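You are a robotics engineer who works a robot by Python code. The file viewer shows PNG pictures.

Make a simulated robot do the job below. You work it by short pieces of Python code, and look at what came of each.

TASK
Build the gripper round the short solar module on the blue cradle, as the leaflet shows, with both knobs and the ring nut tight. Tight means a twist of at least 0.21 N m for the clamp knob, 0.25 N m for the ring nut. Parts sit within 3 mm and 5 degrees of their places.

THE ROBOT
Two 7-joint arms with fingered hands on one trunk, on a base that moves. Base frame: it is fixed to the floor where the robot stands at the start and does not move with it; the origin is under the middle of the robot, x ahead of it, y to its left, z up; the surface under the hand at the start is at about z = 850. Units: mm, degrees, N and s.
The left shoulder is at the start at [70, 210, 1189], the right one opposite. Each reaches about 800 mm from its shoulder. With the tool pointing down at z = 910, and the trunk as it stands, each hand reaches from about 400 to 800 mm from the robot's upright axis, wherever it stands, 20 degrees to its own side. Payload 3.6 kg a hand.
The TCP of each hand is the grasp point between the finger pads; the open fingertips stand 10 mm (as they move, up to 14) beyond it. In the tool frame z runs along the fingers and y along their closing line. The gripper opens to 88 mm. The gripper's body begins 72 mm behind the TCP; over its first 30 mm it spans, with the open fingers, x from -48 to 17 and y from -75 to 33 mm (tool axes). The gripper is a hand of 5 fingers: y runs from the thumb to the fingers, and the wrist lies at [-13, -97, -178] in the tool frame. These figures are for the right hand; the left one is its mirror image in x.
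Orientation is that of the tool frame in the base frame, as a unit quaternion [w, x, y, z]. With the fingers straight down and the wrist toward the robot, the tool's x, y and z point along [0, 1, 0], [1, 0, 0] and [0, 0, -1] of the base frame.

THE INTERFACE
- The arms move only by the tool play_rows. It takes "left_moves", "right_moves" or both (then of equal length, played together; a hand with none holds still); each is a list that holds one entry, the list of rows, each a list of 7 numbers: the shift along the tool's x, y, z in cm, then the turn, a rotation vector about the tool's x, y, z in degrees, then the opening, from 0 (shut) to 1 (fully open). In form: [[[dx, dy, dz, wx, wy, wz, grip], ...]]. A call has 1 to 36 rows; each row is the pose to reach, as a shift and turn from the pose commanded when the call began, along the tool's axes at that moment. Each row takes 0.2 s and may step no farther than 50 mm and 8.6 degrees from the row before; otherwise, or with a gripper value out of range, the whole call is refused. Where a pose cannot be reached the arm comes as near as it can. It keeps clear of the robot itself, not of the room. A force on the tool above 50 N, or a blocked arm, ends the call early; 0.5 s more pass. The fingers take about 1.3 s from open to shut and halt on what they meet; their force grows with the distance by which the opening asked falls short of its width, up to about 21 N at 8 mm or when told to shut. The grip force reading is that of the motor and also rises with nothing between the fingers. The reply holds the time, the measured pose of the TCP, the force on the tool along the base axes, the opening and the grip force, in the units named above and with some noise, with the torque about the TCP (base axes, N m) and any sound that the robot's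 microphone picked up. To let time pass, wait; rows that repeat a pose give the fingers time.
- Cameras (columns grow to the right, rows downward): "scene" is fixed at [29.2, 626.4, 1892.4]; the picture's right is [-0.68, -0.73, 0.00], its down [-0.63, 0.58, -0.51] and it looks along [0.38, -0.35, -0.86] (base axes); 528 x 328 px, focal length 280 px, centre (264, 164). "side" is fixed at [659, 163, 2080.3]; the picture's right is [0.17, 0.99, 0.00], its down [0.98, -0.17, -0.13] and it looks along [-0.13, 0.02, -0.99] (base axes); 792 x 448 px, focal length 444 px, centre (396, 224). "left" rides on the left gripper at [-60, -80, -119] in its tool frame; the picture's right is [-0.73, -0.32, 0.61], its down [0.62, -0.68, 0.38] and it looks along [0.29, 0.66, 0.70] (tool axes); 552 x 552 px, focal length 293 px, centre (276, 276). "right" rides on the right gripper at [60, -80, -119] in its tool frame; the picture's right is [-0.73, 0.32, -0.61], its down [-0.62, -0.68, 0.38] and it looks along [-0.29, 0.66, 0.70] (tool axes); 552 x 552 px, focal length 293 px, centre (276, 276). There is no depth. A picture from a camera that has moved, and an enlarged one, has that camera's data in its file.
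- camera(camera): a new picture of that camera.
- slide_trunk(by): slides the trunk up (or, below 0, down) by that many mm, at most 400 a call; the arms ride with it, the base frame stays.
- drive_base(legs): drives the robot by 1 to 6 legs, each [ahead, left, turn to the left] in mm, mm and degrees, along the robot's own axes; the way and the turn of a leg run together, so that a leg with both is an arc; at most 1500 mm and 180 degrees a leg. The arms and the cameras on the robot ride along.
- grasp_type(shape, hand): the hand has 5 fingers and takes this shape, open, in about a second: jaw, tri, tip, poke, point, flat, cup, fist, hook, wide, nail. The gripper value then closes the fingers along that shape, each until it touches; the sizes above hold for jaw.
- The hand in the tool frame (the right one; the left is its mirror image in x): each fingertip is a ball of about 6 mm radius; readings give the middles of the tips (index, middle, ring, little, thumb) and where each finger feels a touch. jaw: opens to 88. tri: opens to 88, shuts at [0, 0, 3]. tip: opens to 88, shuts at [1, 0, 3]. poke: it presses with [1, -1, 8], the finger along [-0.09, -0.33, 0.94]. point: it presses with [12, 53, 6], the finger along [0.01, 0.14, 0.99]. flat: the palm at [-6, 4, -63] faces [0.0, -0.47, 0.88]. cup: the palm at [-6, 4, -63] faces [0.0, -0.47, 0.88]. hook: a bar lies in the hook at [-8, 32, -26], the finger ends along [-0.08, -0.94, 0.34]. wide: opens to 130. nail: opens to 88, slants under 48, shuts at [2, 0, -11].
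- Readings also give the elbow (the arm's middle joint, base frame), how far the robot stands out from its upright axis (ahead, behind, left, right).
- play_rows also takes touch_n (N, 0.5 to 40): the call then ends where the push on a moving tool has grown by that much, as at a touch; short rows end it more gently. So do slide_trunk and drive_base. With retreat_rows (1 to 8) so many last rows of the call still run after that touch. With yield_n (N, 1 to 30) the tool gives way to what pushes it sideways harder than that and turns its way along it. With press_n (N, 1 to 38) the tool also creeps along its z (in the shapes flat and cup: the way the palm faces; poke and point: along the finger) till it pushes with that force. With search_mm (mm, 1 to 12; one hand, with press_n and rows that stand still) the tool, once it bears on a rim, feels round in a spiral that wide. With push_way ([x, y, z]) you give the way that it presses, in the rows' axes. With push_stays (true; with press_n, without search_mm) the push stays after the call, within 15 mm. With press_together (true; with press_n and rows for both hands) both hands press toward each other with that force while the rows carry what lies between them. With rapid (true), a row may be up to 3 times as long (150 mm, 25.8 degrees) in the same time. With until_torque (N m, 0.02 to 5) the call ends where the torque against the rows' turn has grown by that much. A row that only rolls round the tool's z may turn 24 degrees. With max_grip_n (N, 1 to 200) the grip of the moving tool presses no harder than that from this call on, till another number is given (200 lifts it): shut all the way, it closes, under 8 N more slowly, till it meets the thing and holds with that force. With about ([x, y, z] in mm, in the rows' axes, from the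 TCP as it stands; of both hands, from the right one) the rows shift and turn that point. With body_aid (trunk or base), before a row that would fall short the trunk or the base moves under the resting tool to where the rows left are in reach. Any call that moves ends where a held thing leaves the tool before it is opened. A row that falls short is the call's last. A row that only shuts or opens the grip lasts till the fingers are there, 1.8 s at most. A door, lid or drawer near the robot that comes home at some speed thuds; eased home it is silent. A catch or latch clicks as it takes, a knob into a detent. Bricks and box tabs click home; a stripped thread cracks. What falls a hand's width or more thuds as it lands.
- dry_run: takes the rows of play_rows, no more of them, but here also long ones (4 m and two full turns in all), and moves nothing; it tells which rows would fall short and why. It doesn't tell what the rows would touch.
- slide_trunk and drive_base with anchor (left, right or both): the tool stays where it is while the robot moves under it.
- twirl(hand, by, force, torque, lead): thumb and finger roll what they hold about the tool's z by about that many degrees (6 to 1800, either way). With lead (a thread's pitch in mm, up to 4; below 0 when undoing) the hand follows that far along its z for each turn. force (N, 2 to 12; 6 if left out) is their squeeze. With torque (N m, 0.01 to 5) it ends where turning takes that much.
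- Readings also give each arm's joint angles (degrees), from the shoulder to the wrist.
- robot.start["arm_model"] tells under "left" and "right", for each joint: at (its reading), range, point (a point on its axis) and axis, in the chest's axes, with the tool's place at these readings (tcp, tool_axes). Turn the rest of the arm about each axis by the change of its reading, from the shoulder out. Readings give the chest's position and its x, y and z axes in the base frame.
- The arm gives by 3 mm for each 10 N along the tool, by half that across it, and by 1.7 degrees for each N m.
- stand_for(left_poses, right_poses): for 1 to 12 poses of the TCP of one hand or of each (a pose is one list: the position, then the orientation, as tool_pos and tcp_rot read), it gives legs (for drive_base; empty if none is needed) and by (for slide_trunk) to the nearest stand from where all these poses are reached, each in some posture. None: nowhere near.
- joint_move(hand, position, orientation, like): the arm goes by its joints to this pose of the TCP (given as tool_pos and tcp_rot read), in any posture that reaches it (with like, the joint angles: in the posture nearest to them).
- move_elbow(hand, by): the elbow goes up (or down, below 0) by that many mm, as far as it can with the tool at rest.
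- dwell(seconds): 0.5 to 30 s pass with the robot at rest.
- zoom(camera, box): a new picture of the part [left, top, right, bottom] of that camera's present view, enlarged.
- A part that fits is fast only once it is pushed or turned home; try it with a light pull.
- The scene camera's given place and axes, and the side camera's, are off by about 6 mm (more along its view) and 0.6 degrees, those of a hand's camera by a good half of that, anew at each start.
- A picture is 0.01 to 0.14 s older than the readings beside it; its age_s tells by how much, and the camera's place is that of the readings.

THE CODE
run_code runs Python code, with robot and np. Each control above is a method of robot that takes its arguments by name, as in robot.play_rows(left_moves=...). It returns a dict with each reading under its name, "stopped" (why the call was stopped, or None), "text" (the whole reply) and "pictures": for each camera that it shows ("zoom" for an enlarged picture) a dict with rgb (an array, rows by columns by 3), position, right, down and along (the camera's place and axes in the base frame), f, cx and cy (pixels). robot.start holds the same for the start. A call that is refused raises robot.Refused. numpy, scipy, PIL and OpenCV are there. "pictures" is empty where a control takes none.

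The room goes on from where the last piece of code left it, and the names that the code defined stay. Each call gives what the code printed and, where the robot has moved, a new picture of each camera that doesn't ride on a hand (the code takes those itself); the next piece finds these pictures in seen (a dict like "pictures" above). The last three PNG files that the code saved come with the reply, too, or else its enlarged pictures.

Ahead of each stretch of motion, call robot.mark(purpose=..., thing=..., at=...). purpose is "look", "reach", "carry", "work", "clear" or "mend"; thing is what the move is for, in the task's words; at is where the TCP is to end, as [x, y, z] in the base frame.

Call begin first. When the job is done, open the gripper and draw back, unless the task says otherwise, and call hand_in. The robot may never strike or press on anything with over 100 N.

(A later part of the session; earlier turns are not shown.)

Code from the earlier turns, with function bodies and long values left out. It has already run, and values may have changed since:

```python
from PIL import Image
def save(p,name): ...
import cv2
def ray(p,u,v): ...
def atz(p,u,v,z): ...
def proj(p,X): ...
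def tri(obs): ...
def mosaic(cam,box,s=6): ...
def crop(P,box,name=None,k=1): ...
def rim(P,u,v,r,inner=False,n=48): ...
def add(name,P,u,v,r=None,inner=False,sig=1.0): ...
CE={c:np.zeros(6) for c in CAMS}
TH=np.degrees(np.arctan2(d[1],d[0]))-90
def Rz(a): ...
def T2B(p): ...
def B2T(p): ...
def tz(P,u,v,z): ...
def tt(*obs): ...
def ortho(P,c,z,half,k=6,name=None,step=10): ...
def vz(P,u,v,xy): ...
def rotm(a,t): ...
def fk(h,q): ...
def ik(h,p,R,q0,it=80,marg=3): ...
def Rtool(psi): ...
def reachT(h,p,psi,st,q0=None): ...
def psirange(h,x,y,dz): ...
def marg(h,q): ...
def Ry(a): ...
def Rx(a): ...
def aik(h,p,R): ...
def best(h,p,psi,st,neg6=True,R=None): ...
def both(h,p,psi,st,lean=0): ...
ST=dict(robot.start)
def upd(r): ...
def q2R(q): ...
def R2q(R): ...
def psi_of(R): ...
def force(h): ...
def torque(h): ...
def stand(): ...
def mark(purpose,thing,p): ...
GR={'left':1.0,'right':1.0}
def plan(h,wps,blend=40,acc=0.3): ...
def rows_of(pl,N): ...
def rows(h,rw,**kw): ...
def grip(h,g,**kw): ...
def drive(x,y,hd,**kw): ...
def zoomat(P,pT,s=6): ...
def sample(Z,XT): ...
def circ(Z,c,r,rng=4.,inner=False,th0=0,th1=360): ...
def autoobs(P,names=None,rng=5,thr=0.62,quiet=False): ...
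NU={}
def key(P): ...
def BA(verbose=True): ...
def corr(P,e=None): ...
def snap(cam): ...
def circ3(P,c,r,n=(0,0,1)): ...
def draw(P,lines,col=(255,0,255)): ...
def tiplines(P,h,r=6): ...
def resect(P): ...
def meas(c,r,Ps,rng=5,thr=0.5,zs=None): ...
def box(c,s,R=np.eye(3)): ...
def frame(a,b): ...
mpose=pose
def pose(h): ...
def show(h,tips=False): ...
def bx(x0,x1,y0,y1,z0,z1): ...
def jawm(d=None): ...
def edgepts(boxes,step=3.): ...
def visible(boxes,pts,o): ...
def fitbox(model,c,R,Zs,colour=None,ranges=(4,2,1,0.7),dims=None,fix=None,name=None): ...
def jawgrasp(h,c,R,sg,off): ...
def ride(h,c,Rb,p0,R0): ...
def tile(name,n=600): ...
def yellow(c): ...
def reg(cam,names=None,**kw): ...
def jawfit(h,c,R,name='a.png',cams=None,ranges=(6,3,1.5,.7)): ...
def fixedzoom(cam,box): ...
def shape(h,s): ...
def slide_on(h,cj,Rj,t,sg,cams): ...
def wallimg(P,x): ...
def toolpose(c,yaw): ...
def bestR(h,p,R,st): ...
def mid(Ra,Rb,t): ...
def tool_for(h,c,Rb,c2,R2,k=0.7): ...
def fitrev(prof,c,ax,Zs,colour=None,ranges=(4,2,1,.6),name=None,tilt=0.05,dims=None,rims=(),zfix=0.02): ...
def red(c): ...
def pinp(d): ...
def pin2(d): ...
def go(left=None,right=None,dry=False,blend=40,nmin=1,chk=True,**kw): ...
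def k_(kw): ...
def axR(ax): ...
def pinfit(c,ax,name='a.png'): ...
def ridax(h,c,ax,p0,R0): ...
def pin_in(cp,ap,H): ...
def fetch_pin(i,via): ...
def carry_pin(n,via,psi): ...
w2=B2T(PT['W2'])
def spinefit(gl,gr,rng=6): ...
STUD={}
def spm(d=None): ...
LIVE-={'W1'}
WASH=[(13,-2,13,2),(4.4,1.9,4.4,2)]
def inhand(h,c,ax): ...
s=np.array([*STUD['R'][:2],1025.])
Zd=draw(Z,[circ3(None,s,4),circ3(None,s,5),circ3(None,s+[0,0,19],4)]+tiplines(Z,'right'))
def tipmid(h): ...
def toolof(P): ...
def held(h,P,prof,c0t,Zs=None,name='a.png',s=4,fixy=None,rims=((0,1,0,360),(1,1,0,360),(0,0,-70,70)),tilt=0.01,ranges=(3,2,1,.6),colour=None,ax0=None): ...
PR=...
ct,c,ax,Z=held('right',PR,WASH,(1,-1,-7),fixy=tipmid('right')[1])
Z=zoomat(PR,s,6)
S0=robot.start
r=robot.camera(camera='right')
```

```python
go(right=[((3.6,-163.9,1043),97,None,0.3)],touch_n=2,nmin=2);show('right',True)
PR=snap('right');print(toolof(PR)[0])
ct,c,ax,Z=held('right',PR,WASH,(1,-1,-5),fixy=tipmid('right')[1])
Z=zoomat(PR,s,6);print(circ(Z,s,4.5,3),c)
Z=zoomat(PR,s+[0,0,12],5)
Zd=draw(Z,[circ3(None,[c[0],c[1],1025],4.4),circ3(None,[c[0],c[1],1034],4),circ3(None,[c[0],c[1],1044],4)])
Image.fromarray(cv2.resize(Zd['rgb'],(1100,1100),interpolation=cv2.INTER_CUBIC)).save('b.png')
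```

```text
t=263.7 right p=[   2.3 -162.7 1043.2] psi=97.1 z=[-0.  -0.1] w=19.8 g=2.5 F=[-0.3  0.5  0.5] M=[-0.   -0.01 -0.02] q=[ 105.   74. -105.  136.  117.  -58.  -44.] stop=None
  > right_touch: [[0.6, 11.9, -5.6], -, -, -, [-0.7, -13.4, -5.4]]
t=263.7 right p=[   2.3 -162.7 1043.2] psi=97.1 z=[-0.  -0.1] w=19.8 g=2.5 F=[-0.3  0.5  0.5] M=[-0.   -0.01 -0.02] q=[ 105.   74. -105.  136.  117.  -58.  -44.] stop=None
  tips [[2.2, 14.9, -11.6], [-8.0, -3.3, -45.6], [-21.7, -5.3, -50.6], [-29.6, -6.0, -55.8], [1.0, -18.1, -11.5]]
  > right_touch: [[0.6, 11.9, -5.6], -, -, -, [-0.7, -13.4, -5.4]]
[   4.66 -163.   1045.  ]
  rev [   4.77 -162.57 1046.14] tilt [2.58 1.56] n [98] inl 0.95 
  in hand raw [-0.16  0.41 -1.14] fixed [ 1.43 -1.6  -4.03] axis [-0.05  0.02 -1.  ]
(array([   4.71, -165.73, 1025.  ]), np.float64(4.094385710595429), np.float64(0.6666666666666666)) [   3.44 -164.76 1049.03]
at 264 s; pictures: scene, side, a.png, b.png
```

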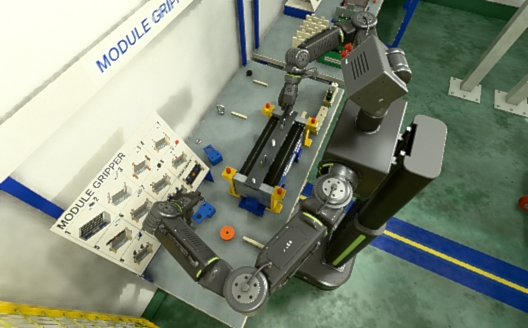

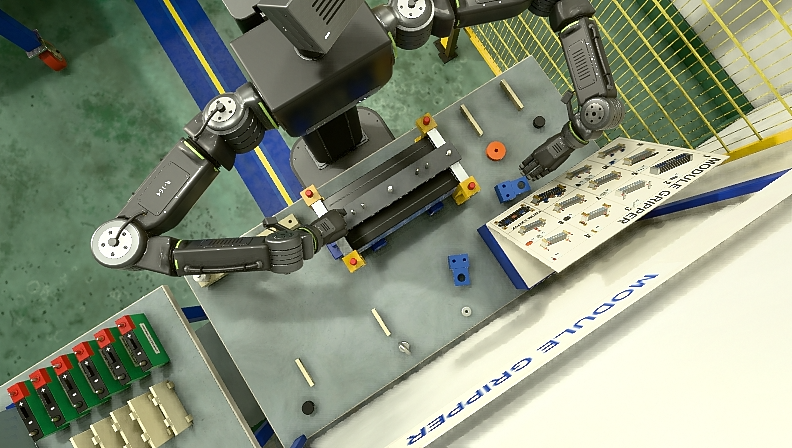

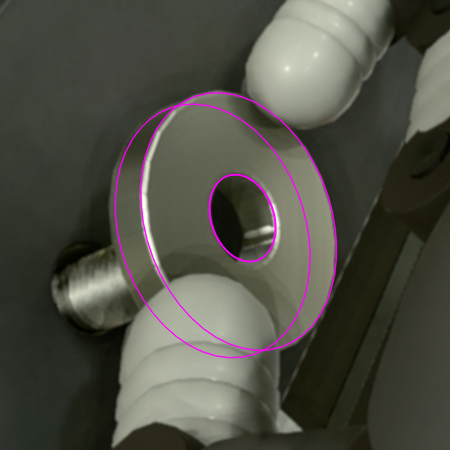

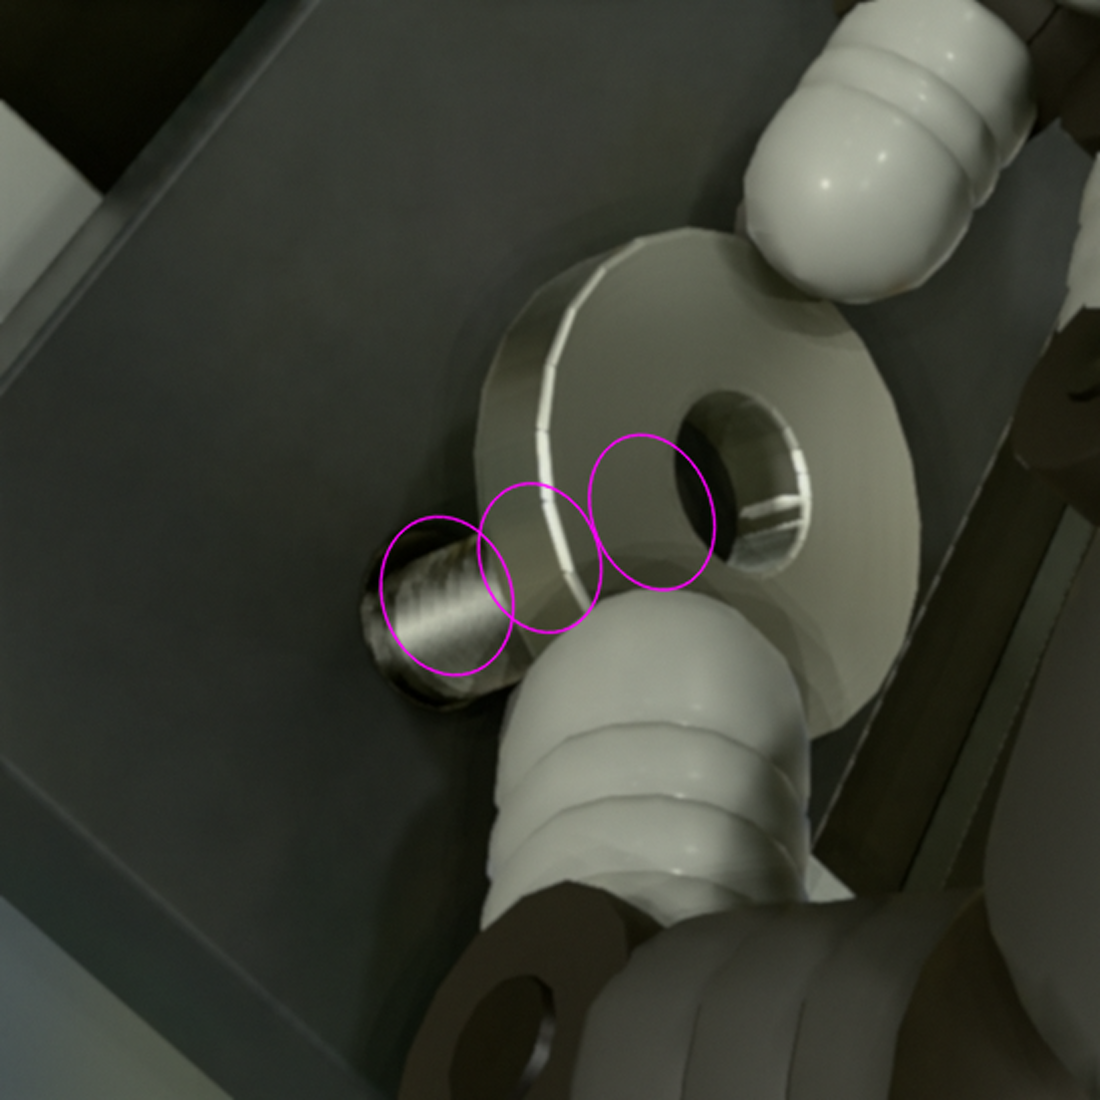

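```python
go(right=[((4.2,-165.0,1042.8),97,None,0.3),((4.2,-165.0,1036),97,None,0.06)],touch_n=2,blend=1);show('right',True)
PR=snap('right');print(toolof(PR)[0])
ct,c,ax,Z=held('right',PR,WASH,(1,-1,-5),fixy=tipmid('right')[1])
```

```text
t=264.7 right p=[   4.3 -164.2 1043.1] psi=97.1 z=[-0.  -0.1] w=19.8 g=2.6 F=[ 0.3  0.1 -0.2] M=[0.02 0.02 0.04] q=[ 104.   74. -105.  135.  117.  -58.  -44.] stop=stopped in row 2 (right hand): the force on the tool changed by as much as was asked; the commanded pose now lies on the row's line, as far along as the tool got
  > right_touch: [[0.7, 12.9, -5.9], -, -, -, [0.1, -12.6, -5.8]]
  > stopped in row 2 (right hand): the force on the tool changed by as much as was asked; the commanded pose now lies on the row's line, as far along as the tool got
t=264.7 right p=[   4.3 -164.2 1043.1] psi=97.1 z=[-0.  -0.1] w=19.8 g=2.6 F=[ 0.3  0.1 -0.2] M=[0.02 0.02 0.04] q=[ 104.   74. -105.  135.  117.  -58.  -44.] stop=stopped in row 2 (right hand): the force on the tool changed by as much as was asked; the commanded pose now lies on the row's line, as far along as the tool got
  tips [[2.2, 15.8, -11.5], [-8.0, -3.3, -45.6], [-21.7, -5.3, -50.6], [-29.6, -6.0, -55.8], [2.5, -18.5, -11.4]]
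  > right_touch: [[0.7, 12.9, -5.9], -, -, -, [0.1, -12.6, -5.8]]
  > stopped in row 2 (right hand): the force on the tool changed by as much as was asked; the commanded pose now lies on the row's line, as far along as the tool got
[   4.63 -163.64 1044.5 ]
  rev [   4.28 -163.35 1046.26] tilt [0.83 3.04] n [100] inl 0.92 
  in hand raw [ 0.31  0.34 -1.76] fixed [ 1.63 -1.35 -4.18] axis [-0.02  0.05 -1.  ]
at 265 s; pictures: scene, side, a.png
```

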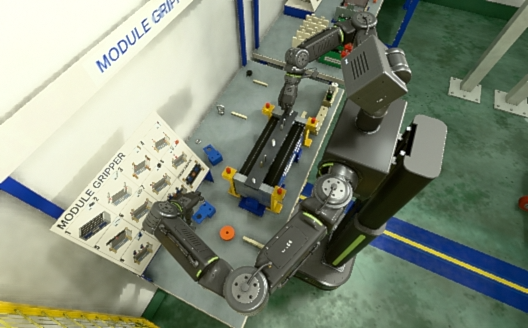

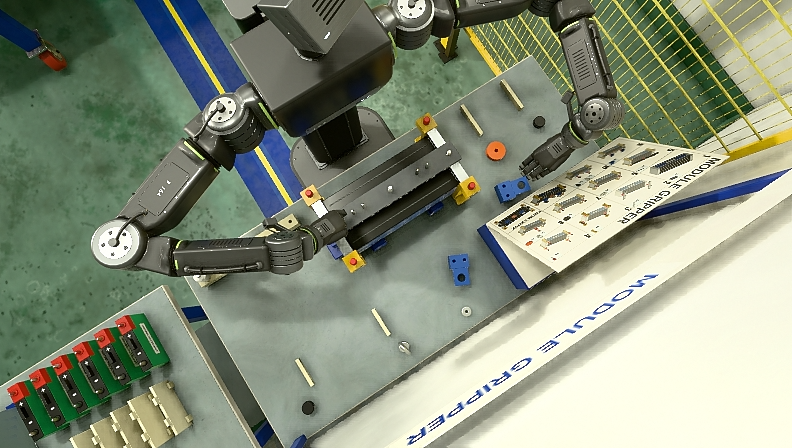

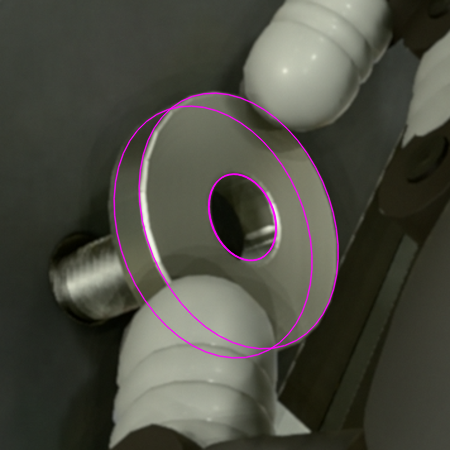

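```python
print(pose('right')[0])
go(right=[((4.2,-165.0,1036),97,None,0.08)],touch_n=3.5);show('right',True)
PR=snap('right');print(toolof(PR)[0])
ct,c,ax,Z=held('right',PR,WASH,(1,-1,-5),fixy=tipmid('right')[1])
```

```text
[   4.29 -164.85 1043.01]
t=265.7 right p=[   3.6 -164.4 1041.1] psi=97.1 z=[-0.  -0.1] w=19.6 g=3.1 F=[-0.   0.7 -0.1] M=[-0.02 -0.01 -0.03] q=[ 104.   74. -105.  135.  117.  -58.  -45.] stop=stopped in row 2 (right hand): the force on the tool changed by as much as was asked; the commanded pose now lies on the row's line, as far along as the tool got
  > right_touch: [[1.8, 11.6, -6.0], -, -, -, [1.5, -13.4, -9.9]]
  > stopped in row 2 (right hand): the force on the tool changed by as much as was asked; the commanded pose now lies on the row's line, as far along as the tool got
t=265.7 right p=[   3.6 -164.4 1041.1] psi=97.1 z=[-0.  -0.1] w=19.6 g=3.1 F=[-0.   0.7 -0.1] M=[-0.02 -0.01 -0.03] q=[ 104.   74. -105.  135.  117.  -58.  -45.] stop=stopped in row 2 (right hand): the force on the tool changed by as much as was asked; the commanded pose now lies on the row's line, as far along as the tool got
  tips [[2.0, 14.8, -11.2], [-8.0, -3.3, -45.6], [-21.7, -5.3, -50.6], [-29.6, -6.0, -55.8], [2.3, -17.0, -11.5]]
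  > right_touch: [[1.8, 11.6, -6.0], -, -, -, [1.5, -13.4, -9.9]]
  > stopped in row 2 (right hand): the force on the tool changed by as much as was asked; the commanded pose now lies on the row's line, as far along as the tool got
[   5.16 -163.31 1042.41]
  rev [   3.62 -164.85 1047.24] tilt [ 5.41 12.57] n [98] inl 0.91 
  in hand raw [ 1.71 -1.34 -4.83] fixed [ 1.53 -1.1  -4.49] axis [-0.12  0.21 -0.97]
at 266 s; pictures: scene, side, a.png
```

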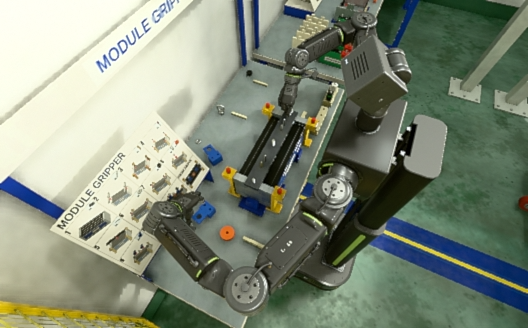

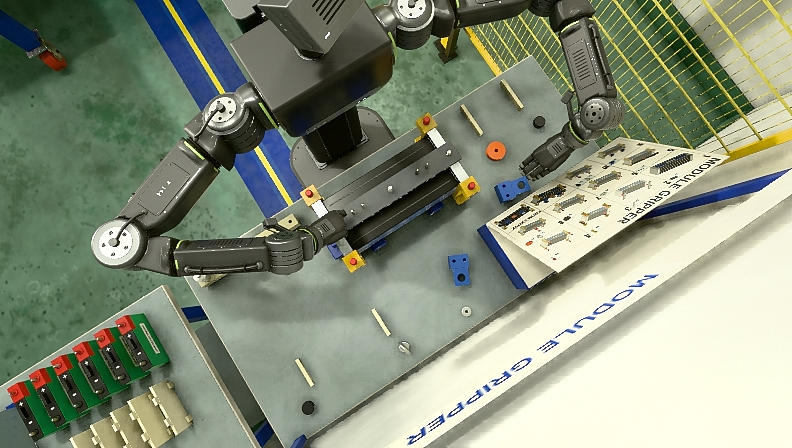

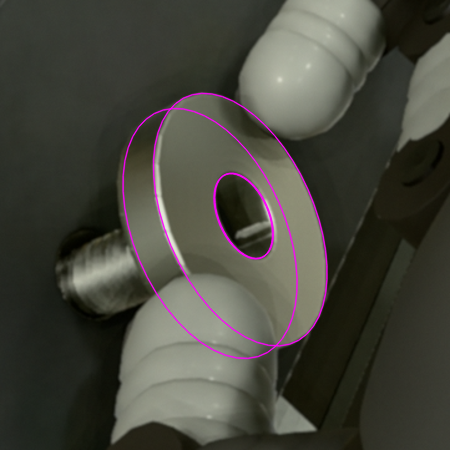

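```python
Z=zoomat(PR,s+[0,0,10],6)
print(toolof(PR)[0],mpose('right')[0],pose('right')[0],c)
for rr in(4.1,4.5,5):print(circ(zoomat(PR,s,6),s+[2,0,0],rr,3))
Zd=draw(Z,[circ3(None,[c[0],c[1],1026],5),circ3(None,[c[0],c[1],1046],4)])
Image.fromarray(np.hstack([cv2.resize(Zd['rgb'],(900,900),interpolation=cv2.INTER_CUBIC),cv2.resize((255*(Z['rgb']/255.)**0.6).astype(np.uint8),(900,900),interpolation=cv2.INTER_CUBIC)])).save('b.png')
```

```text
[   5.16 -163.31 1042.41] [   3.57 -164.35 1041.1 ] [   4.19 -165.1  1042.33] [   3.78 -164.59 1046.9 ]
(array([   3.82, -164.94, 1025.  ]), np.float64(4.364179624485953), np.float64(0.5833333333333334))
(array([   3.81, -164.93, 1025.  ]), np.float64(4.3614240553937655), np.float64(0.5277777777777778))
(array([   4.47, -165.11, 1025.  ]), np.float64(4.804065626277965), np.float64(0.4166666666666667))
at 266 s; pictures: b.png
```

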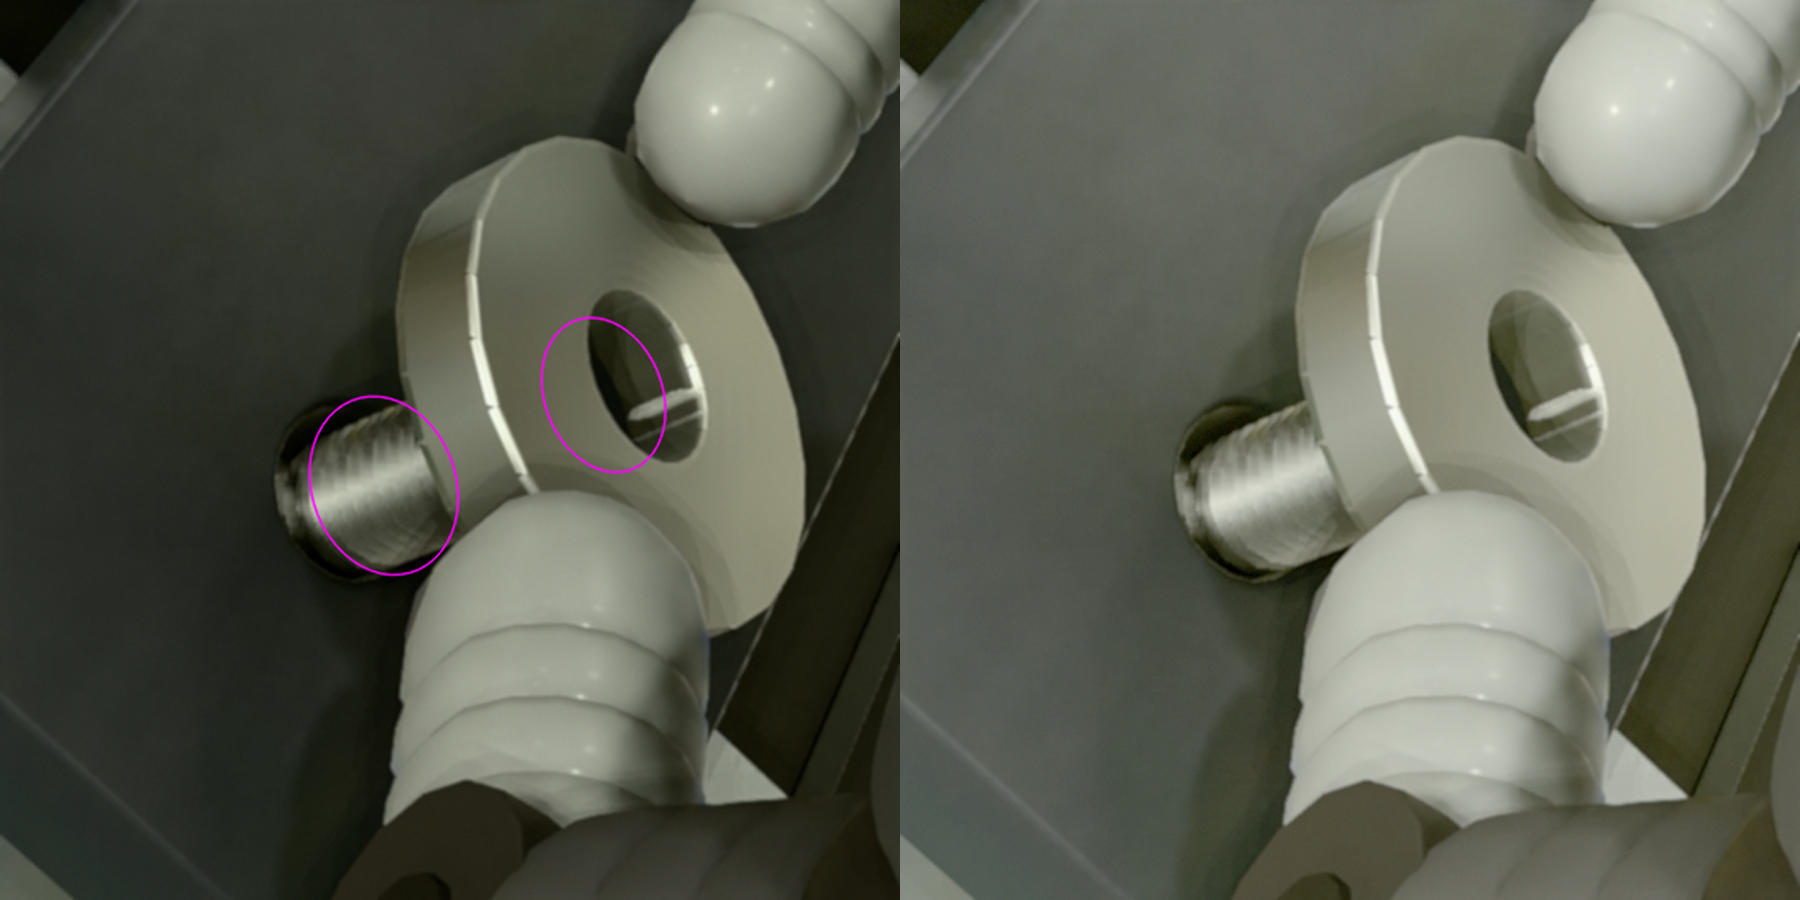

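```python
k=552/900
print('hole',tz(Z,350*k,493*k,1025))
o=B2T(corr(Z)['position'])
# stud silhouette
for uv in[(310,443),(400,408),(372,572),(440,548)]:
    q=tz(Z,uv[0]*k,uv[1]*k,1030);d=(q-o)[:2];d/=np.linalg.norm(d);n=np.array([d[1],-d[0]])
    print(uv,'lateral of washer centre',(o[:2]-c[:2])@n,d)
```

```text
hole [   2.63 -165.91 1025.  ]
(310, 443) lateral of washer centre -3.7908861625572596 [0.48 0.88]
(400, 408) lateral of washer centre -3.53997283720571 [0.48 0.88]
(372, 572) lateral of washer centre 4.221114613559988 [0.55 0.83]
(440, 548) lateral of washer centre 4.301180229361982 [0.55 0.83]
at 266 s; pictures: none, as the robot has not moved
```

```python
go(right=[((3.8,-166.4,1042.6),97,None,0.3),((3.8,-166.4,1037),97,None,0.04)],touch_n=3.5,blend=0.5);show('right',True)
PR=snap('right');print(toolof(PR)[0],pose('right')[0])
ct,c,ax,Z=held('right',PR,WASH,(1,-1,-5),fixy=tipmid('right')[1])
Z=zoomat(PR,s+[0,0,10],6);Image.fromarray(cv2.resize((255*(Z['rgb']/255.)**0.6).astype(np.uint8),(900,900),interpolation=cv2.INTER_CUBIC)).save('b.png')
```

```text
t=267.1 right p=[   3.8 -166.  1037. ] psi=97.1 z=[-0.  -0.1] w=19.7 g=3.0 F=[-0.2  0.6  0.1] M=[-0.01 -0.03 -0.01] q=[ 103.   74. -105.  135.  116.  -58.  -45.] stop=None
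  > right_touch: [[1.1, 11.7, -5.4], -, -, -, [0.6, -12.3, -10.2]]
t=267.1 right p=[   3.8 -166.  1037. ] psi=97.1 z=[-0.  -0.1] w=19.7 g=3.0 F=[-0.2  0.6  0.1] M=[-0.01 -0.03 -0.01] q=[ 103.   74. -105.  135.  116.  -58.  -45.] stop=None
  tips [[2.0, 14.8, -11.2], [-8.0, -3.3, -45.6], [-21.7, -5.3, -50.6], [-29.6, -6.0, -55.8], [2.3, -17.0, -11.5]]
  > right_touch: [[1.1, 11.7, -5.4], -, -, -, [0.6, -12.3, -10.2]]
[   3.23 -164.92 1038.59] [   3.92 -166.45 1037.09]
  rev [   1.4  -165.97 1043.52] tilt [ 2.29 12.49] n [98] inl 0.98 
  in hand raw [ 1.95 -0.82 -4.94] fixed [ 2.16 -1.1  -5.33] axis [-0.07  0.21 -0.98]
at 267 s; pictures: scene, side, a.png, b.png
```

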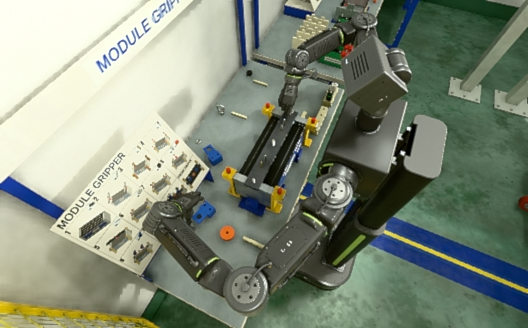

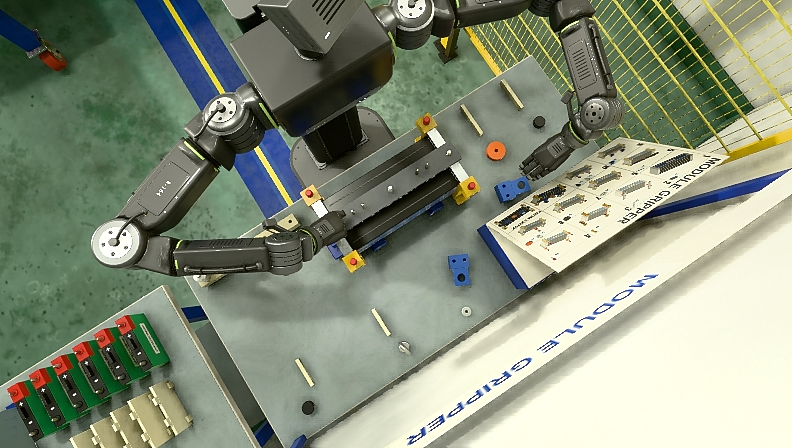

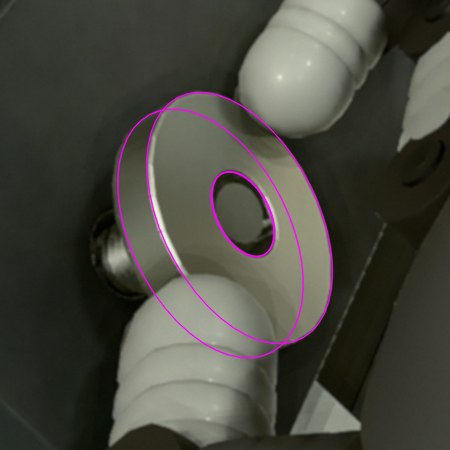

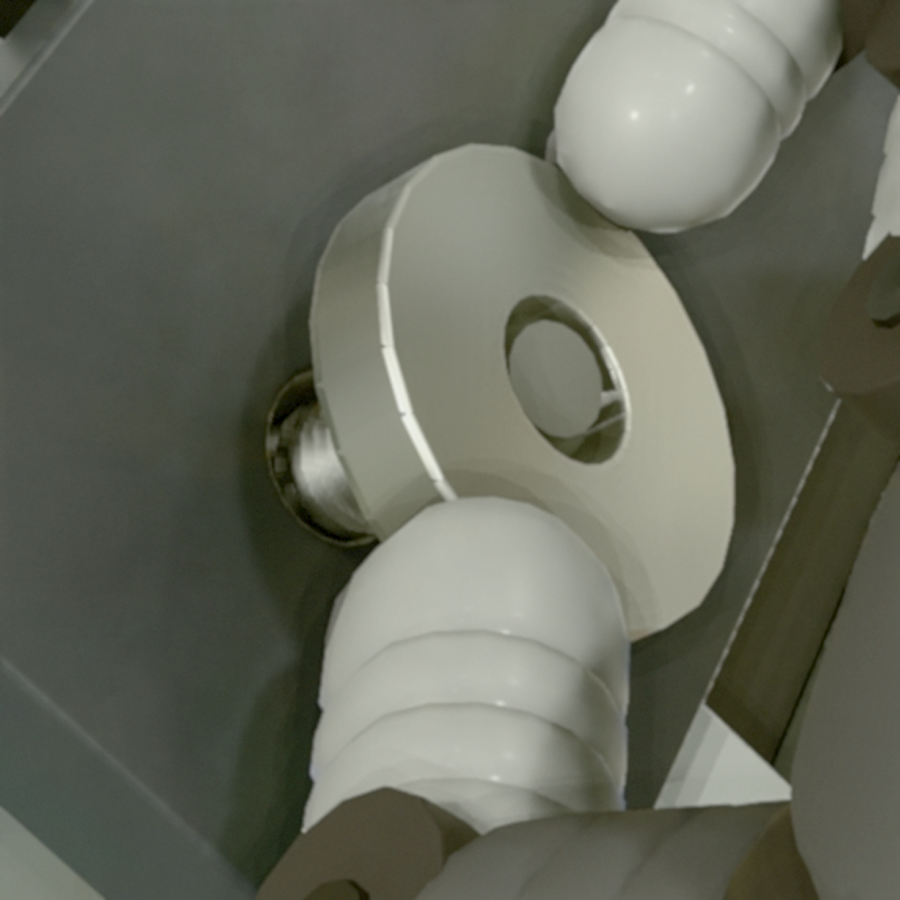

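```python
go(right=[((3.8,-166.4,1023),97,None,0.1)],touch_n=4);show('right',True)
PR=snap('right');print(toolof(PR)[0],pose('right')[0])
ct,c,ax,Z=held('right',PR,WASH,(1,-1,-5),fixy=tipmid('right')[1])
```

```text
t=268.7 right p=[   2.8 -165.1 1026.7] psi=97.1 z=[0. 0.] w=20.2 g=3.6 F=[ 0.3 -0.1  1.9] M=[ 0.02 -0.01  0.01] q=[ 102.   74. -106.  135.  115.  -56.  -46.] stop=stopped in row 4 (right hand): the force on the tool changed by as much as was asked; the commanded pose now lies on the row's line, as far along as the tool got
  > right_touch: [[-0.4, 12.7, -6.0], -, -, -, [0.9, -12.8, -9.8]]
  > stopped in row 4 (right hand): the force on the tool changed by as much as was asked; the commanded pose now lies on the row's line, as far along as the tool got
t=268.7 right p=[   2.8 -165.1 1026.7] psi=97.1 z=[0. 0.] w=20.2 g=3.6 F=[ 0.3 -0.1  1.9] M=[ 0.02 -0.01  0.01] q=[ 102.   74. -106.  135.  115.  -56.  -46.] stop=stopped in row 4 (right hand): the force on the tool changed by as much as was asked; the commanded pose now lies on the row's line, as far along as the tool got
  tips [[2.0, 14.8, -11.2], [-8.0, -3.3, -45.6], [-21.7, -5.3, -50.6], [-29.6, -6.0, -55.8], [2.4, -17.8, -11.1]]
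  > right_touch: [[-0.4, 12.7, -6.0], -, -, -, [0.9, -12.8, -9.8]]
  > stopped in row 4 (right hand): the force on the tool changed by as much as was asked; the commanded pose now lies on the row's line, as far along as the tool got
[   3.47 -165.13 1028.79] [   3.75 -166.34 1026.15]
  rev [   1.99 -166.15 1034.  ] tilt [-1.67  8.74] n [96] inl 0.94 
  in hand raw [ 1.59 -0.83 -5.22] fixed [ 2.11 -1.5  -6.16] axis [ 0.01  0.15 -0.99]
at 269 s; pictures: scene, side, a.png
```

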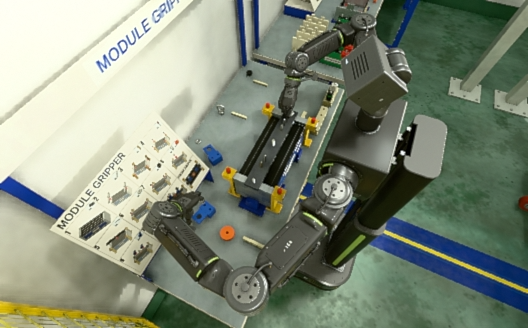

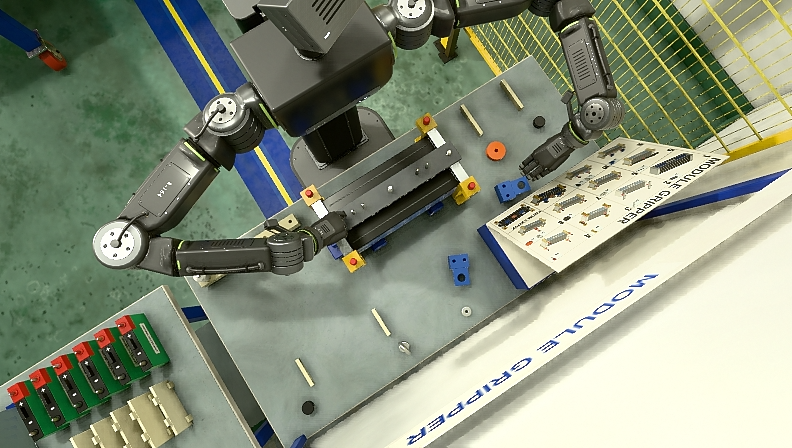

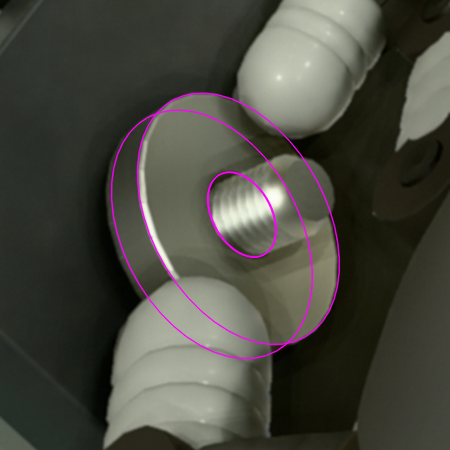

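```python
mark('clear','washer',(3.8,-166.4,1026))
grip('right',0.41)
PR=snap('right');Z=zoomat(PR,s+[0,0,5],4);save(Z,'a.png')
r=robot.dry_run(right_moves=[[[0,0,-1,0,0,0,0.41]]]);print(r.keys());print(r['text'])
print(B2T(ST['right_elbow']) if 'right_elbow' in ST else [k for k in ST])
```

```text
t=270.3 right p=[   2.9 -165.1 1026.5] psi=97.1 z=[-0.  -0.1] w=36.7 g=0.0 F=[ 0.8 -0.1  0.2] M=[ 0.01 -0.01  0.02] q=[ 102.   74. -106.  135.  115.  -56.  -46.] stop=None
  tips [[0.7, 24.0, -10.3], [-7.4, -2.9, -39.9], [-21.1, -6.1, -47.2], [-31.4, -6.5, -53.1], [1.1, -25.3, -11.0]]
  > right_mean force: [0.2, -0.08, 0.06]
dict_keys(['stopped', 'text', 'every row is in reach', 'right fingertips at the last pose, as now bent (base frame)', 'pictures'])
every row is in reach
right fingertips at the last pose, as now bent (base frame): [[496.0, 60.0, 1047.0], [516.0, 40.0, 1076.0], [530.0, 45.0, 1083.0], [538.0, 50.0, 1089.0], [520.0, 17.0, 1047.0]]
[-143.44 -500.43 1231.9 ]
at 270 s; pictures: scene, side, a.png
```

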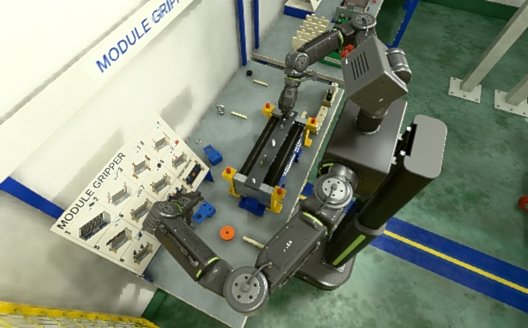

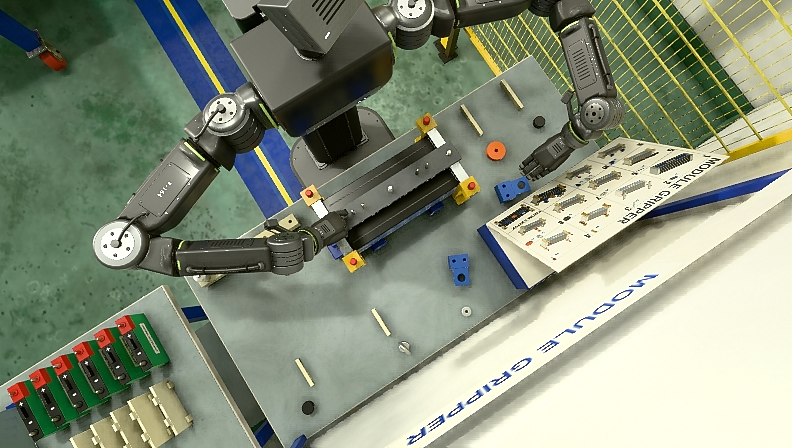

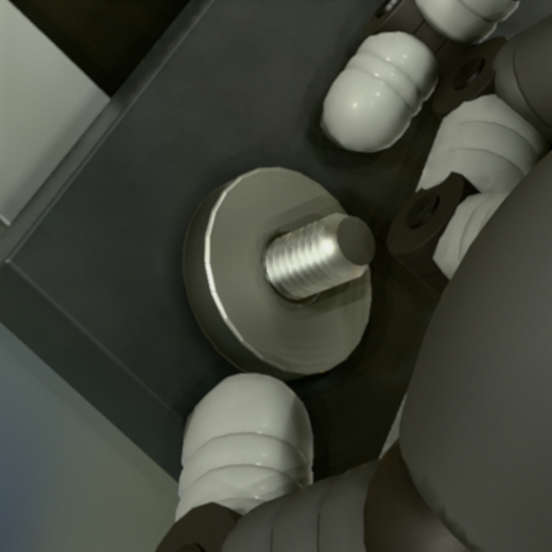

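```python
print(toolof(PR)[0],pose('right')[0],mpose('right')[0])
Z=zoomat(PR,s+[0,0,5],5)
c,ax,d=fitrev(lambda d:[(13,0,13,d[0]),(4,d[0]+1,4,d[1]-1.2),(4,d[1]-1.2,2.9,d[1])],(2.5,-165.5,1025),(0,0,1),[Z],None,(3,2,1,.6),'a.png',tilt=1,dims=[4.5,20],rims=[(0,1,-140,140),(0,0,-70,70),(2,1,0,360)],zfix=5)
st=stand()
def elb(h,p,psi,st=None,R=None):
    st=stand() if st is None else st
    pc=(np.array(p,float)-[st[0],st[1],st[3]])@Rz(st[2]);R=Rtool(psi-st[2]) if R is None else Rz(-st[2])@R
    r,m=aik(h,pc,R)
    if r is None: print(psi,'far',m);return
    Q,el=r;E=el@Rz(st[2]).T+[st[0],st[1],st[3]];ok=(m>0)&(Q[:,5]<0)
    if not ok.any(): print(psi,'none',m.max());return
    i=np.where(ok,m,-99).argmax();print(psi,'margin',m[i].round(1),Q[i].round(),'elbow',E[i].round(),'z range',E[ok,2].min().round(),E[ok,2].max().round())
for ps in(0,10,18,25,35): elb('right',(365,11,845),ps)
for ps in(30,45,55,70): elb('right',(3,170,1030),ps)
```

```text
[   3.51 -165.03 1028.59] [   3.76 -166.19 1026.3 ] [   2.94 -165.06 1026.5 ]
  rev [   3.69 -163.61 1025.06] tilt [-1.53 -2.41] n [112] inl 1.0 [ 5.7 18.9]
0 margin 13.6 [ 69.  -9. -88.  24.  48. -45.  49.] elbow [  23. -135. 1113.] z range 1086.0 1142.0
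10 margin 16.9 [ 70.  -6. -90.  27.  56. -41.  37.] elbow [  28. -152. 1112.] z range 1078.0 1149.0
18 margin 18.0 [ 70.  -5. -90.  27.  65. -38.  24.] elbow [  29. -158. 1113.] z range 1079.0 1146.0
25 margin 17.5 [ 70.  -5. -90.  24.  75. -36.   8.] elbow [  29. -155. 1115.] z range 1087.0 1141.0
35 far -2.2274547447067334
30 margin 13.1 [ 117.  -10. -107.  115.   66.  -65.  106.] elbow [  14. -133. 1343.] z range 1268.0 1432.0
45 margin 19.1 [ 110.   -4. -105.  116.   61.  -60.   89.] elbow [  33. -164. 1315.] z range 1214.0 1443.0
55 margin 22.4 [ 107.   -1. -103.  116.   62.  -56.   76.] elbow [  39. -182. 1300.] z range 1157.0 1444.0
70 margin 26.6 [ 99.   4. -99. 114.  67. -52.  52.] elbow [  49. -205. 1263.] z range 1122.0 1446.0
at 270 s; pictures: scene, side, a.png
```

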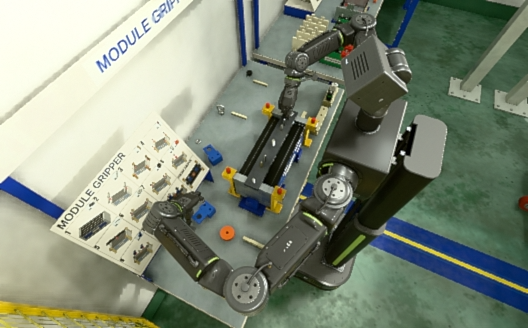

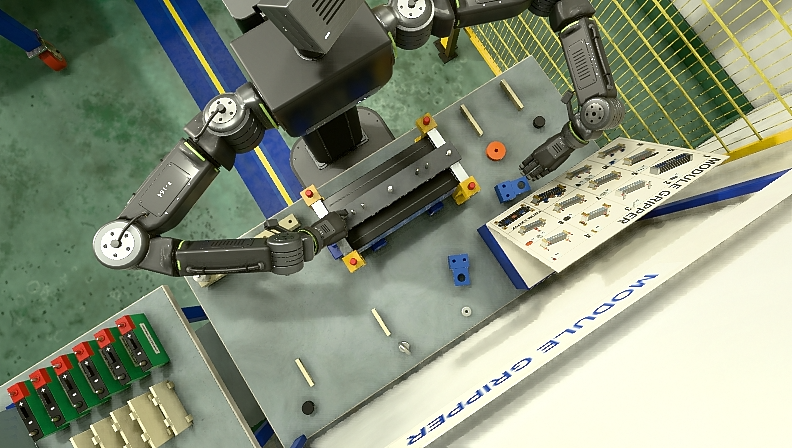

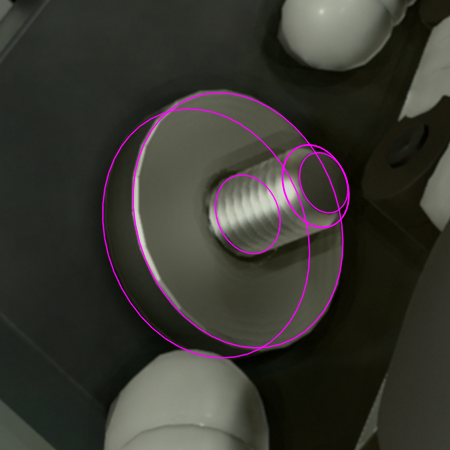

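```python
ps=12;Rt=Rtool(ps);t2=np.array([w2[0],w2[1],0])-Rt@[1.3,-0.5,0];print(t2)
W=[((4,-167,1075),97),((230,-70,1080),45),((t2[0]-8,t2[1]-3,985),ps+3),((t2[0],t2[1],890),ps,None,0.7)]
if go(right=W,dry=True):
    mark('reach','washer',(t2[0],t2[1],845))
    go(right=W,blend=[25,60,40]);show('right',True);print('elbow',B2T(ST['right_elbow']))
    PR=reg('right');save(PR,'a.png');Z=zoomat(PR,w2,3);save(Z,'b.png');print(toolof(PR)[0])
```

```text
[366.24  10.23   0.  ]
18 rows: every row is in reach
t=275.1 right p=[366.9  12.5 890.4] psi=12.1 z=[-0.1  0.2] w=37.2 g=0.0 F=[ 0.2  0.3 -0.4] M=[ 0.02 -0.02  0.  ] q=[  83.    0. -114.   44.   74.  -39.   49.] stop=None
t=275.1 right p=[366.9  12.5 890.4] psi=12.1 z=[-0.1  0.2] w=37.2 g=0.0 F=[ 0.2  0.3 -0.4] M=[ 0.02 -0.02  0.  ] q=[  83.    0. -114.   44.   74.  -39.   49.] stop=None
  tips [[0.7, 24.0, -10.3], [-7.4, -2.9, -39.9], [-21.1, -6.1, -47.2], [-30.6, -6.6, -51.7], [-0.3, -25.0, -11.0]]
elbow [  51.36 -185.1  1172.7 ]
right B1c(-0.3,-0.3 r10.5 q0.65) W2(-0.1,-1.0 r4.5 q0.99)
 resect 2 [-0.22 -0.19  0.45  0.08 -0.07 -0.02] 0.67
[367.44  12.26 890.61]
at 275 s; pictures: scene, side, a.png, b.png
```

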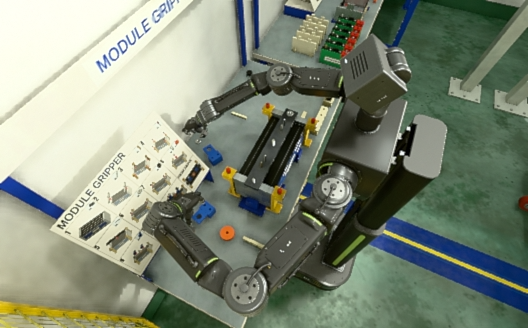

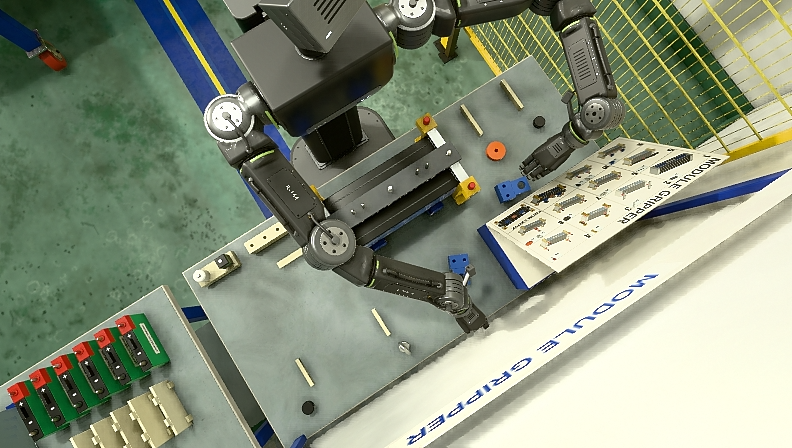

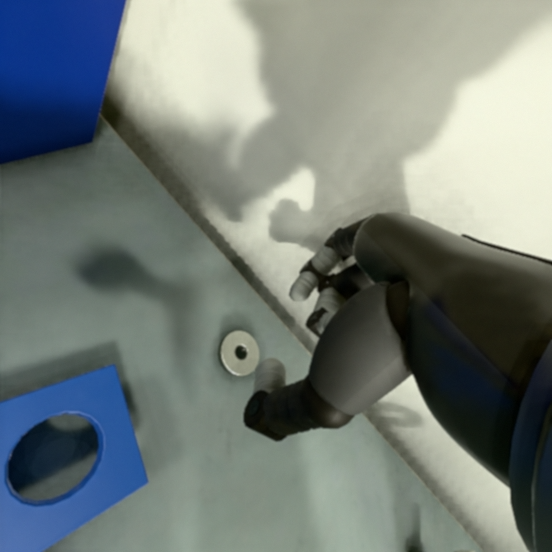

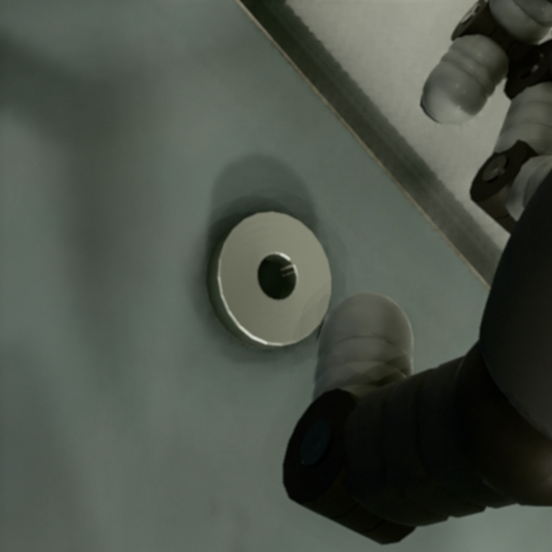

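```python
go(right=[((t2[0],t2[1]-0.5,849.5),ps,None,0.5)],touch_n=5)
print('elbow',B2T(ST['right_elbow']))
r=rows('right',[[0,0,0,0,0,0,GR['right']]]*5,press_n=3)
print('elbow',B2T(ST['right_elbow']))
PR=snap('right');print(toolof(PR)[0])
ct,c,ax,Z=held('right',PR,[(13,-2.5,13,2.5),(4.4,2.4,4.4,2.5)],(1,-1,-7))
p,R=toolof(PR);o=R.T@(B2T(corr(PR)['position'])-p);d=ct-o;print('on table',o+d*(-7.7-o[2])/d[2])
```

```text
t=277.5 right p=[365.9  10.4 847.7] psi=12.1 z=[-0.1  0.2] w=37.2 g=0.1 F=[0. 0. 0.] M=[-0.01 -0.03 -0.02] q=[  76.   -2. -109.   37.   70.  -37.   45.] stop=None
elbow [  44.75 -172.75 1134.1 ]
t=279.1 right p=[366.7  10.5 844.6] psi=11.9 z=[-0.1  0.2] w=37.0 g=0.1 F=[0.4 0.1 4.2] M=[ 0.03 -0.04  0.  ] q=[  76.   -2. -109.   36.   70.  -37.   44.] stop=None
  tips [[0.7, 24.0, -10.3], [-7.4, -2.9, -39.9], [-21.1, -6.1, -47.2], [-30.6, -6.6, -51.7], [0.0, -25.3, -10.6]]
  > right_mean force: [0.61, 0.34, 1.81]
  > right_touch: [[4.4, 21.5, -3.7], -, -, -, -]
elbow [  44.6  -172.58 1131.  ]
[366.27  10.03 847.6 ]
  rev [365.11  10.06 852.97] tilt [-0.3   0.19] n [103] inl 0.98 
  in hand raw [ 0.27 -1.13 -5.37] fixed [ 0.27 -1.13 -5.37] axis [ 0. -0. -1.]
on table [ 1.59 -2.78 -7.7 ]
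at 279 s; pictures: scene, side, a.png
```

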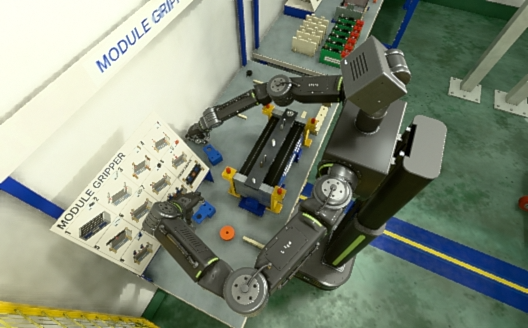

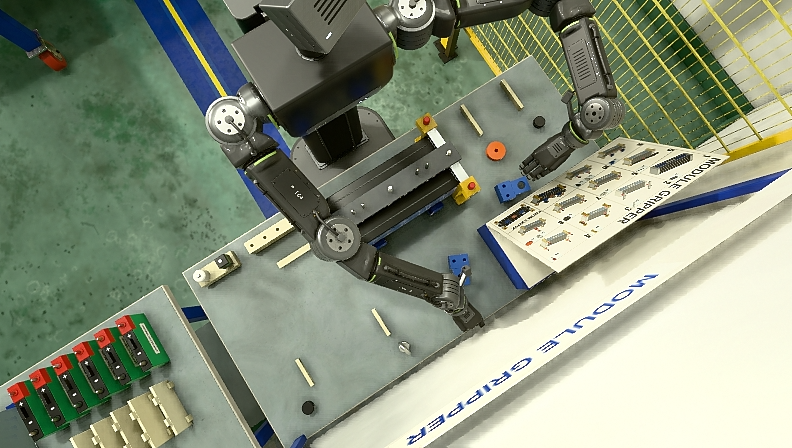

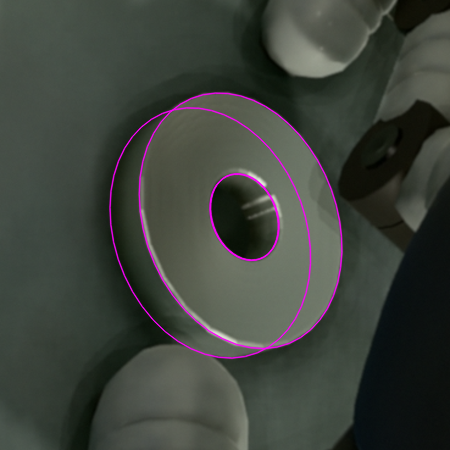

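```python
WASH=[(13,-2.5,13,2.5),(4.4,2.4,4.4,2.5)]
mark('work','washer',(t2[0],t2[1],845))
r=rows('right',[[0,0,0,0,0,0,0]],press_n=3,max_grip_n=5)
if 17<ST['right_width']<27:
    LIVE-={'W2'}
    mark('carry','washer',(3,170,1022))
    r=rows('right',[[0,0,-0.8*i,0,0,0,0] for i in range(1,5)])
PR=snap('right')
ct,c,ax,Z=held('right',PR,WASH,(1,-1,-7),fixy=tipmid('right')[1])
PS=snap('side');PC=snap('scene');PL=snap('left')
for P in(PS,PC,PL):
    Z=zoomat(P,np.array([*STUD['L'][:2],1030]),6)
    if Z is not None: print(P['cam']);save(crop(Z,(Z['rgb'].shape[1]//2-120,Z['rgb'].shape[0]//2-120,Z['rgb'].shape[1]//2+120,Z['rgb'].shape[0]//2+120),None,3),'z_'+P['cam']+'.png')
```

```text
t=280.0 right p=[366.5  10.5 844.6] psi=11.9 z=[-0.1  0.2] w=22.6 g=4.6 F=[ 0.5 -0.1  3.9] M=[ 0.04  0.   -0.02] q=[  76.   -2. -109.   36.   70.  -37.   44.] stop=None
  tips [[1.7, 15.6, -11.1], [-7.4, -2.9, -39.9], [-21.1, -6.1, -47.2], [-30.6, -6.6, -51.7], [0.9, -19.5, -10.6]]
  > right_touch: [[4.2, 12.1, -6.0], -, -, -, [0.5, -13.7, -8.7]]
t=281.4 right p=[367.1   9.9 875.5] psi=12.1 z=[-0.2  0.1] w=20.6 g=4.8 F=[ 0.3 -0.4  0.5] M=[0.01 0.03 0.  ] q=[  78.    2. -105.   44.   66.  -42.   47.] stop=None
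  tips [[1.7, 15.6, -11.1], [-7.2, -1.7, -46.8], [-21.6, -4.8, -53.0], [-31.2, -5.1, -57.5], [2.0, -18.2, -11.5]]
  > right_touch: [[0.6, 13.3, -5.6], -, -, -, [-1.9, -12.9, -4.5]]
  rev [367.54   9.36 881.03] tilt [7.64 0.01] n [90] inl 0.94 
  in hand raw [-0.14 -0.55 -3.63] fixed [ 0.45 -1.3  -4.69] axis [-0.03  0.13 -0.99]
side
scene
left
at 281 s; pictures: scene, side, z_side.png, z_scene.png, z_left.png
```

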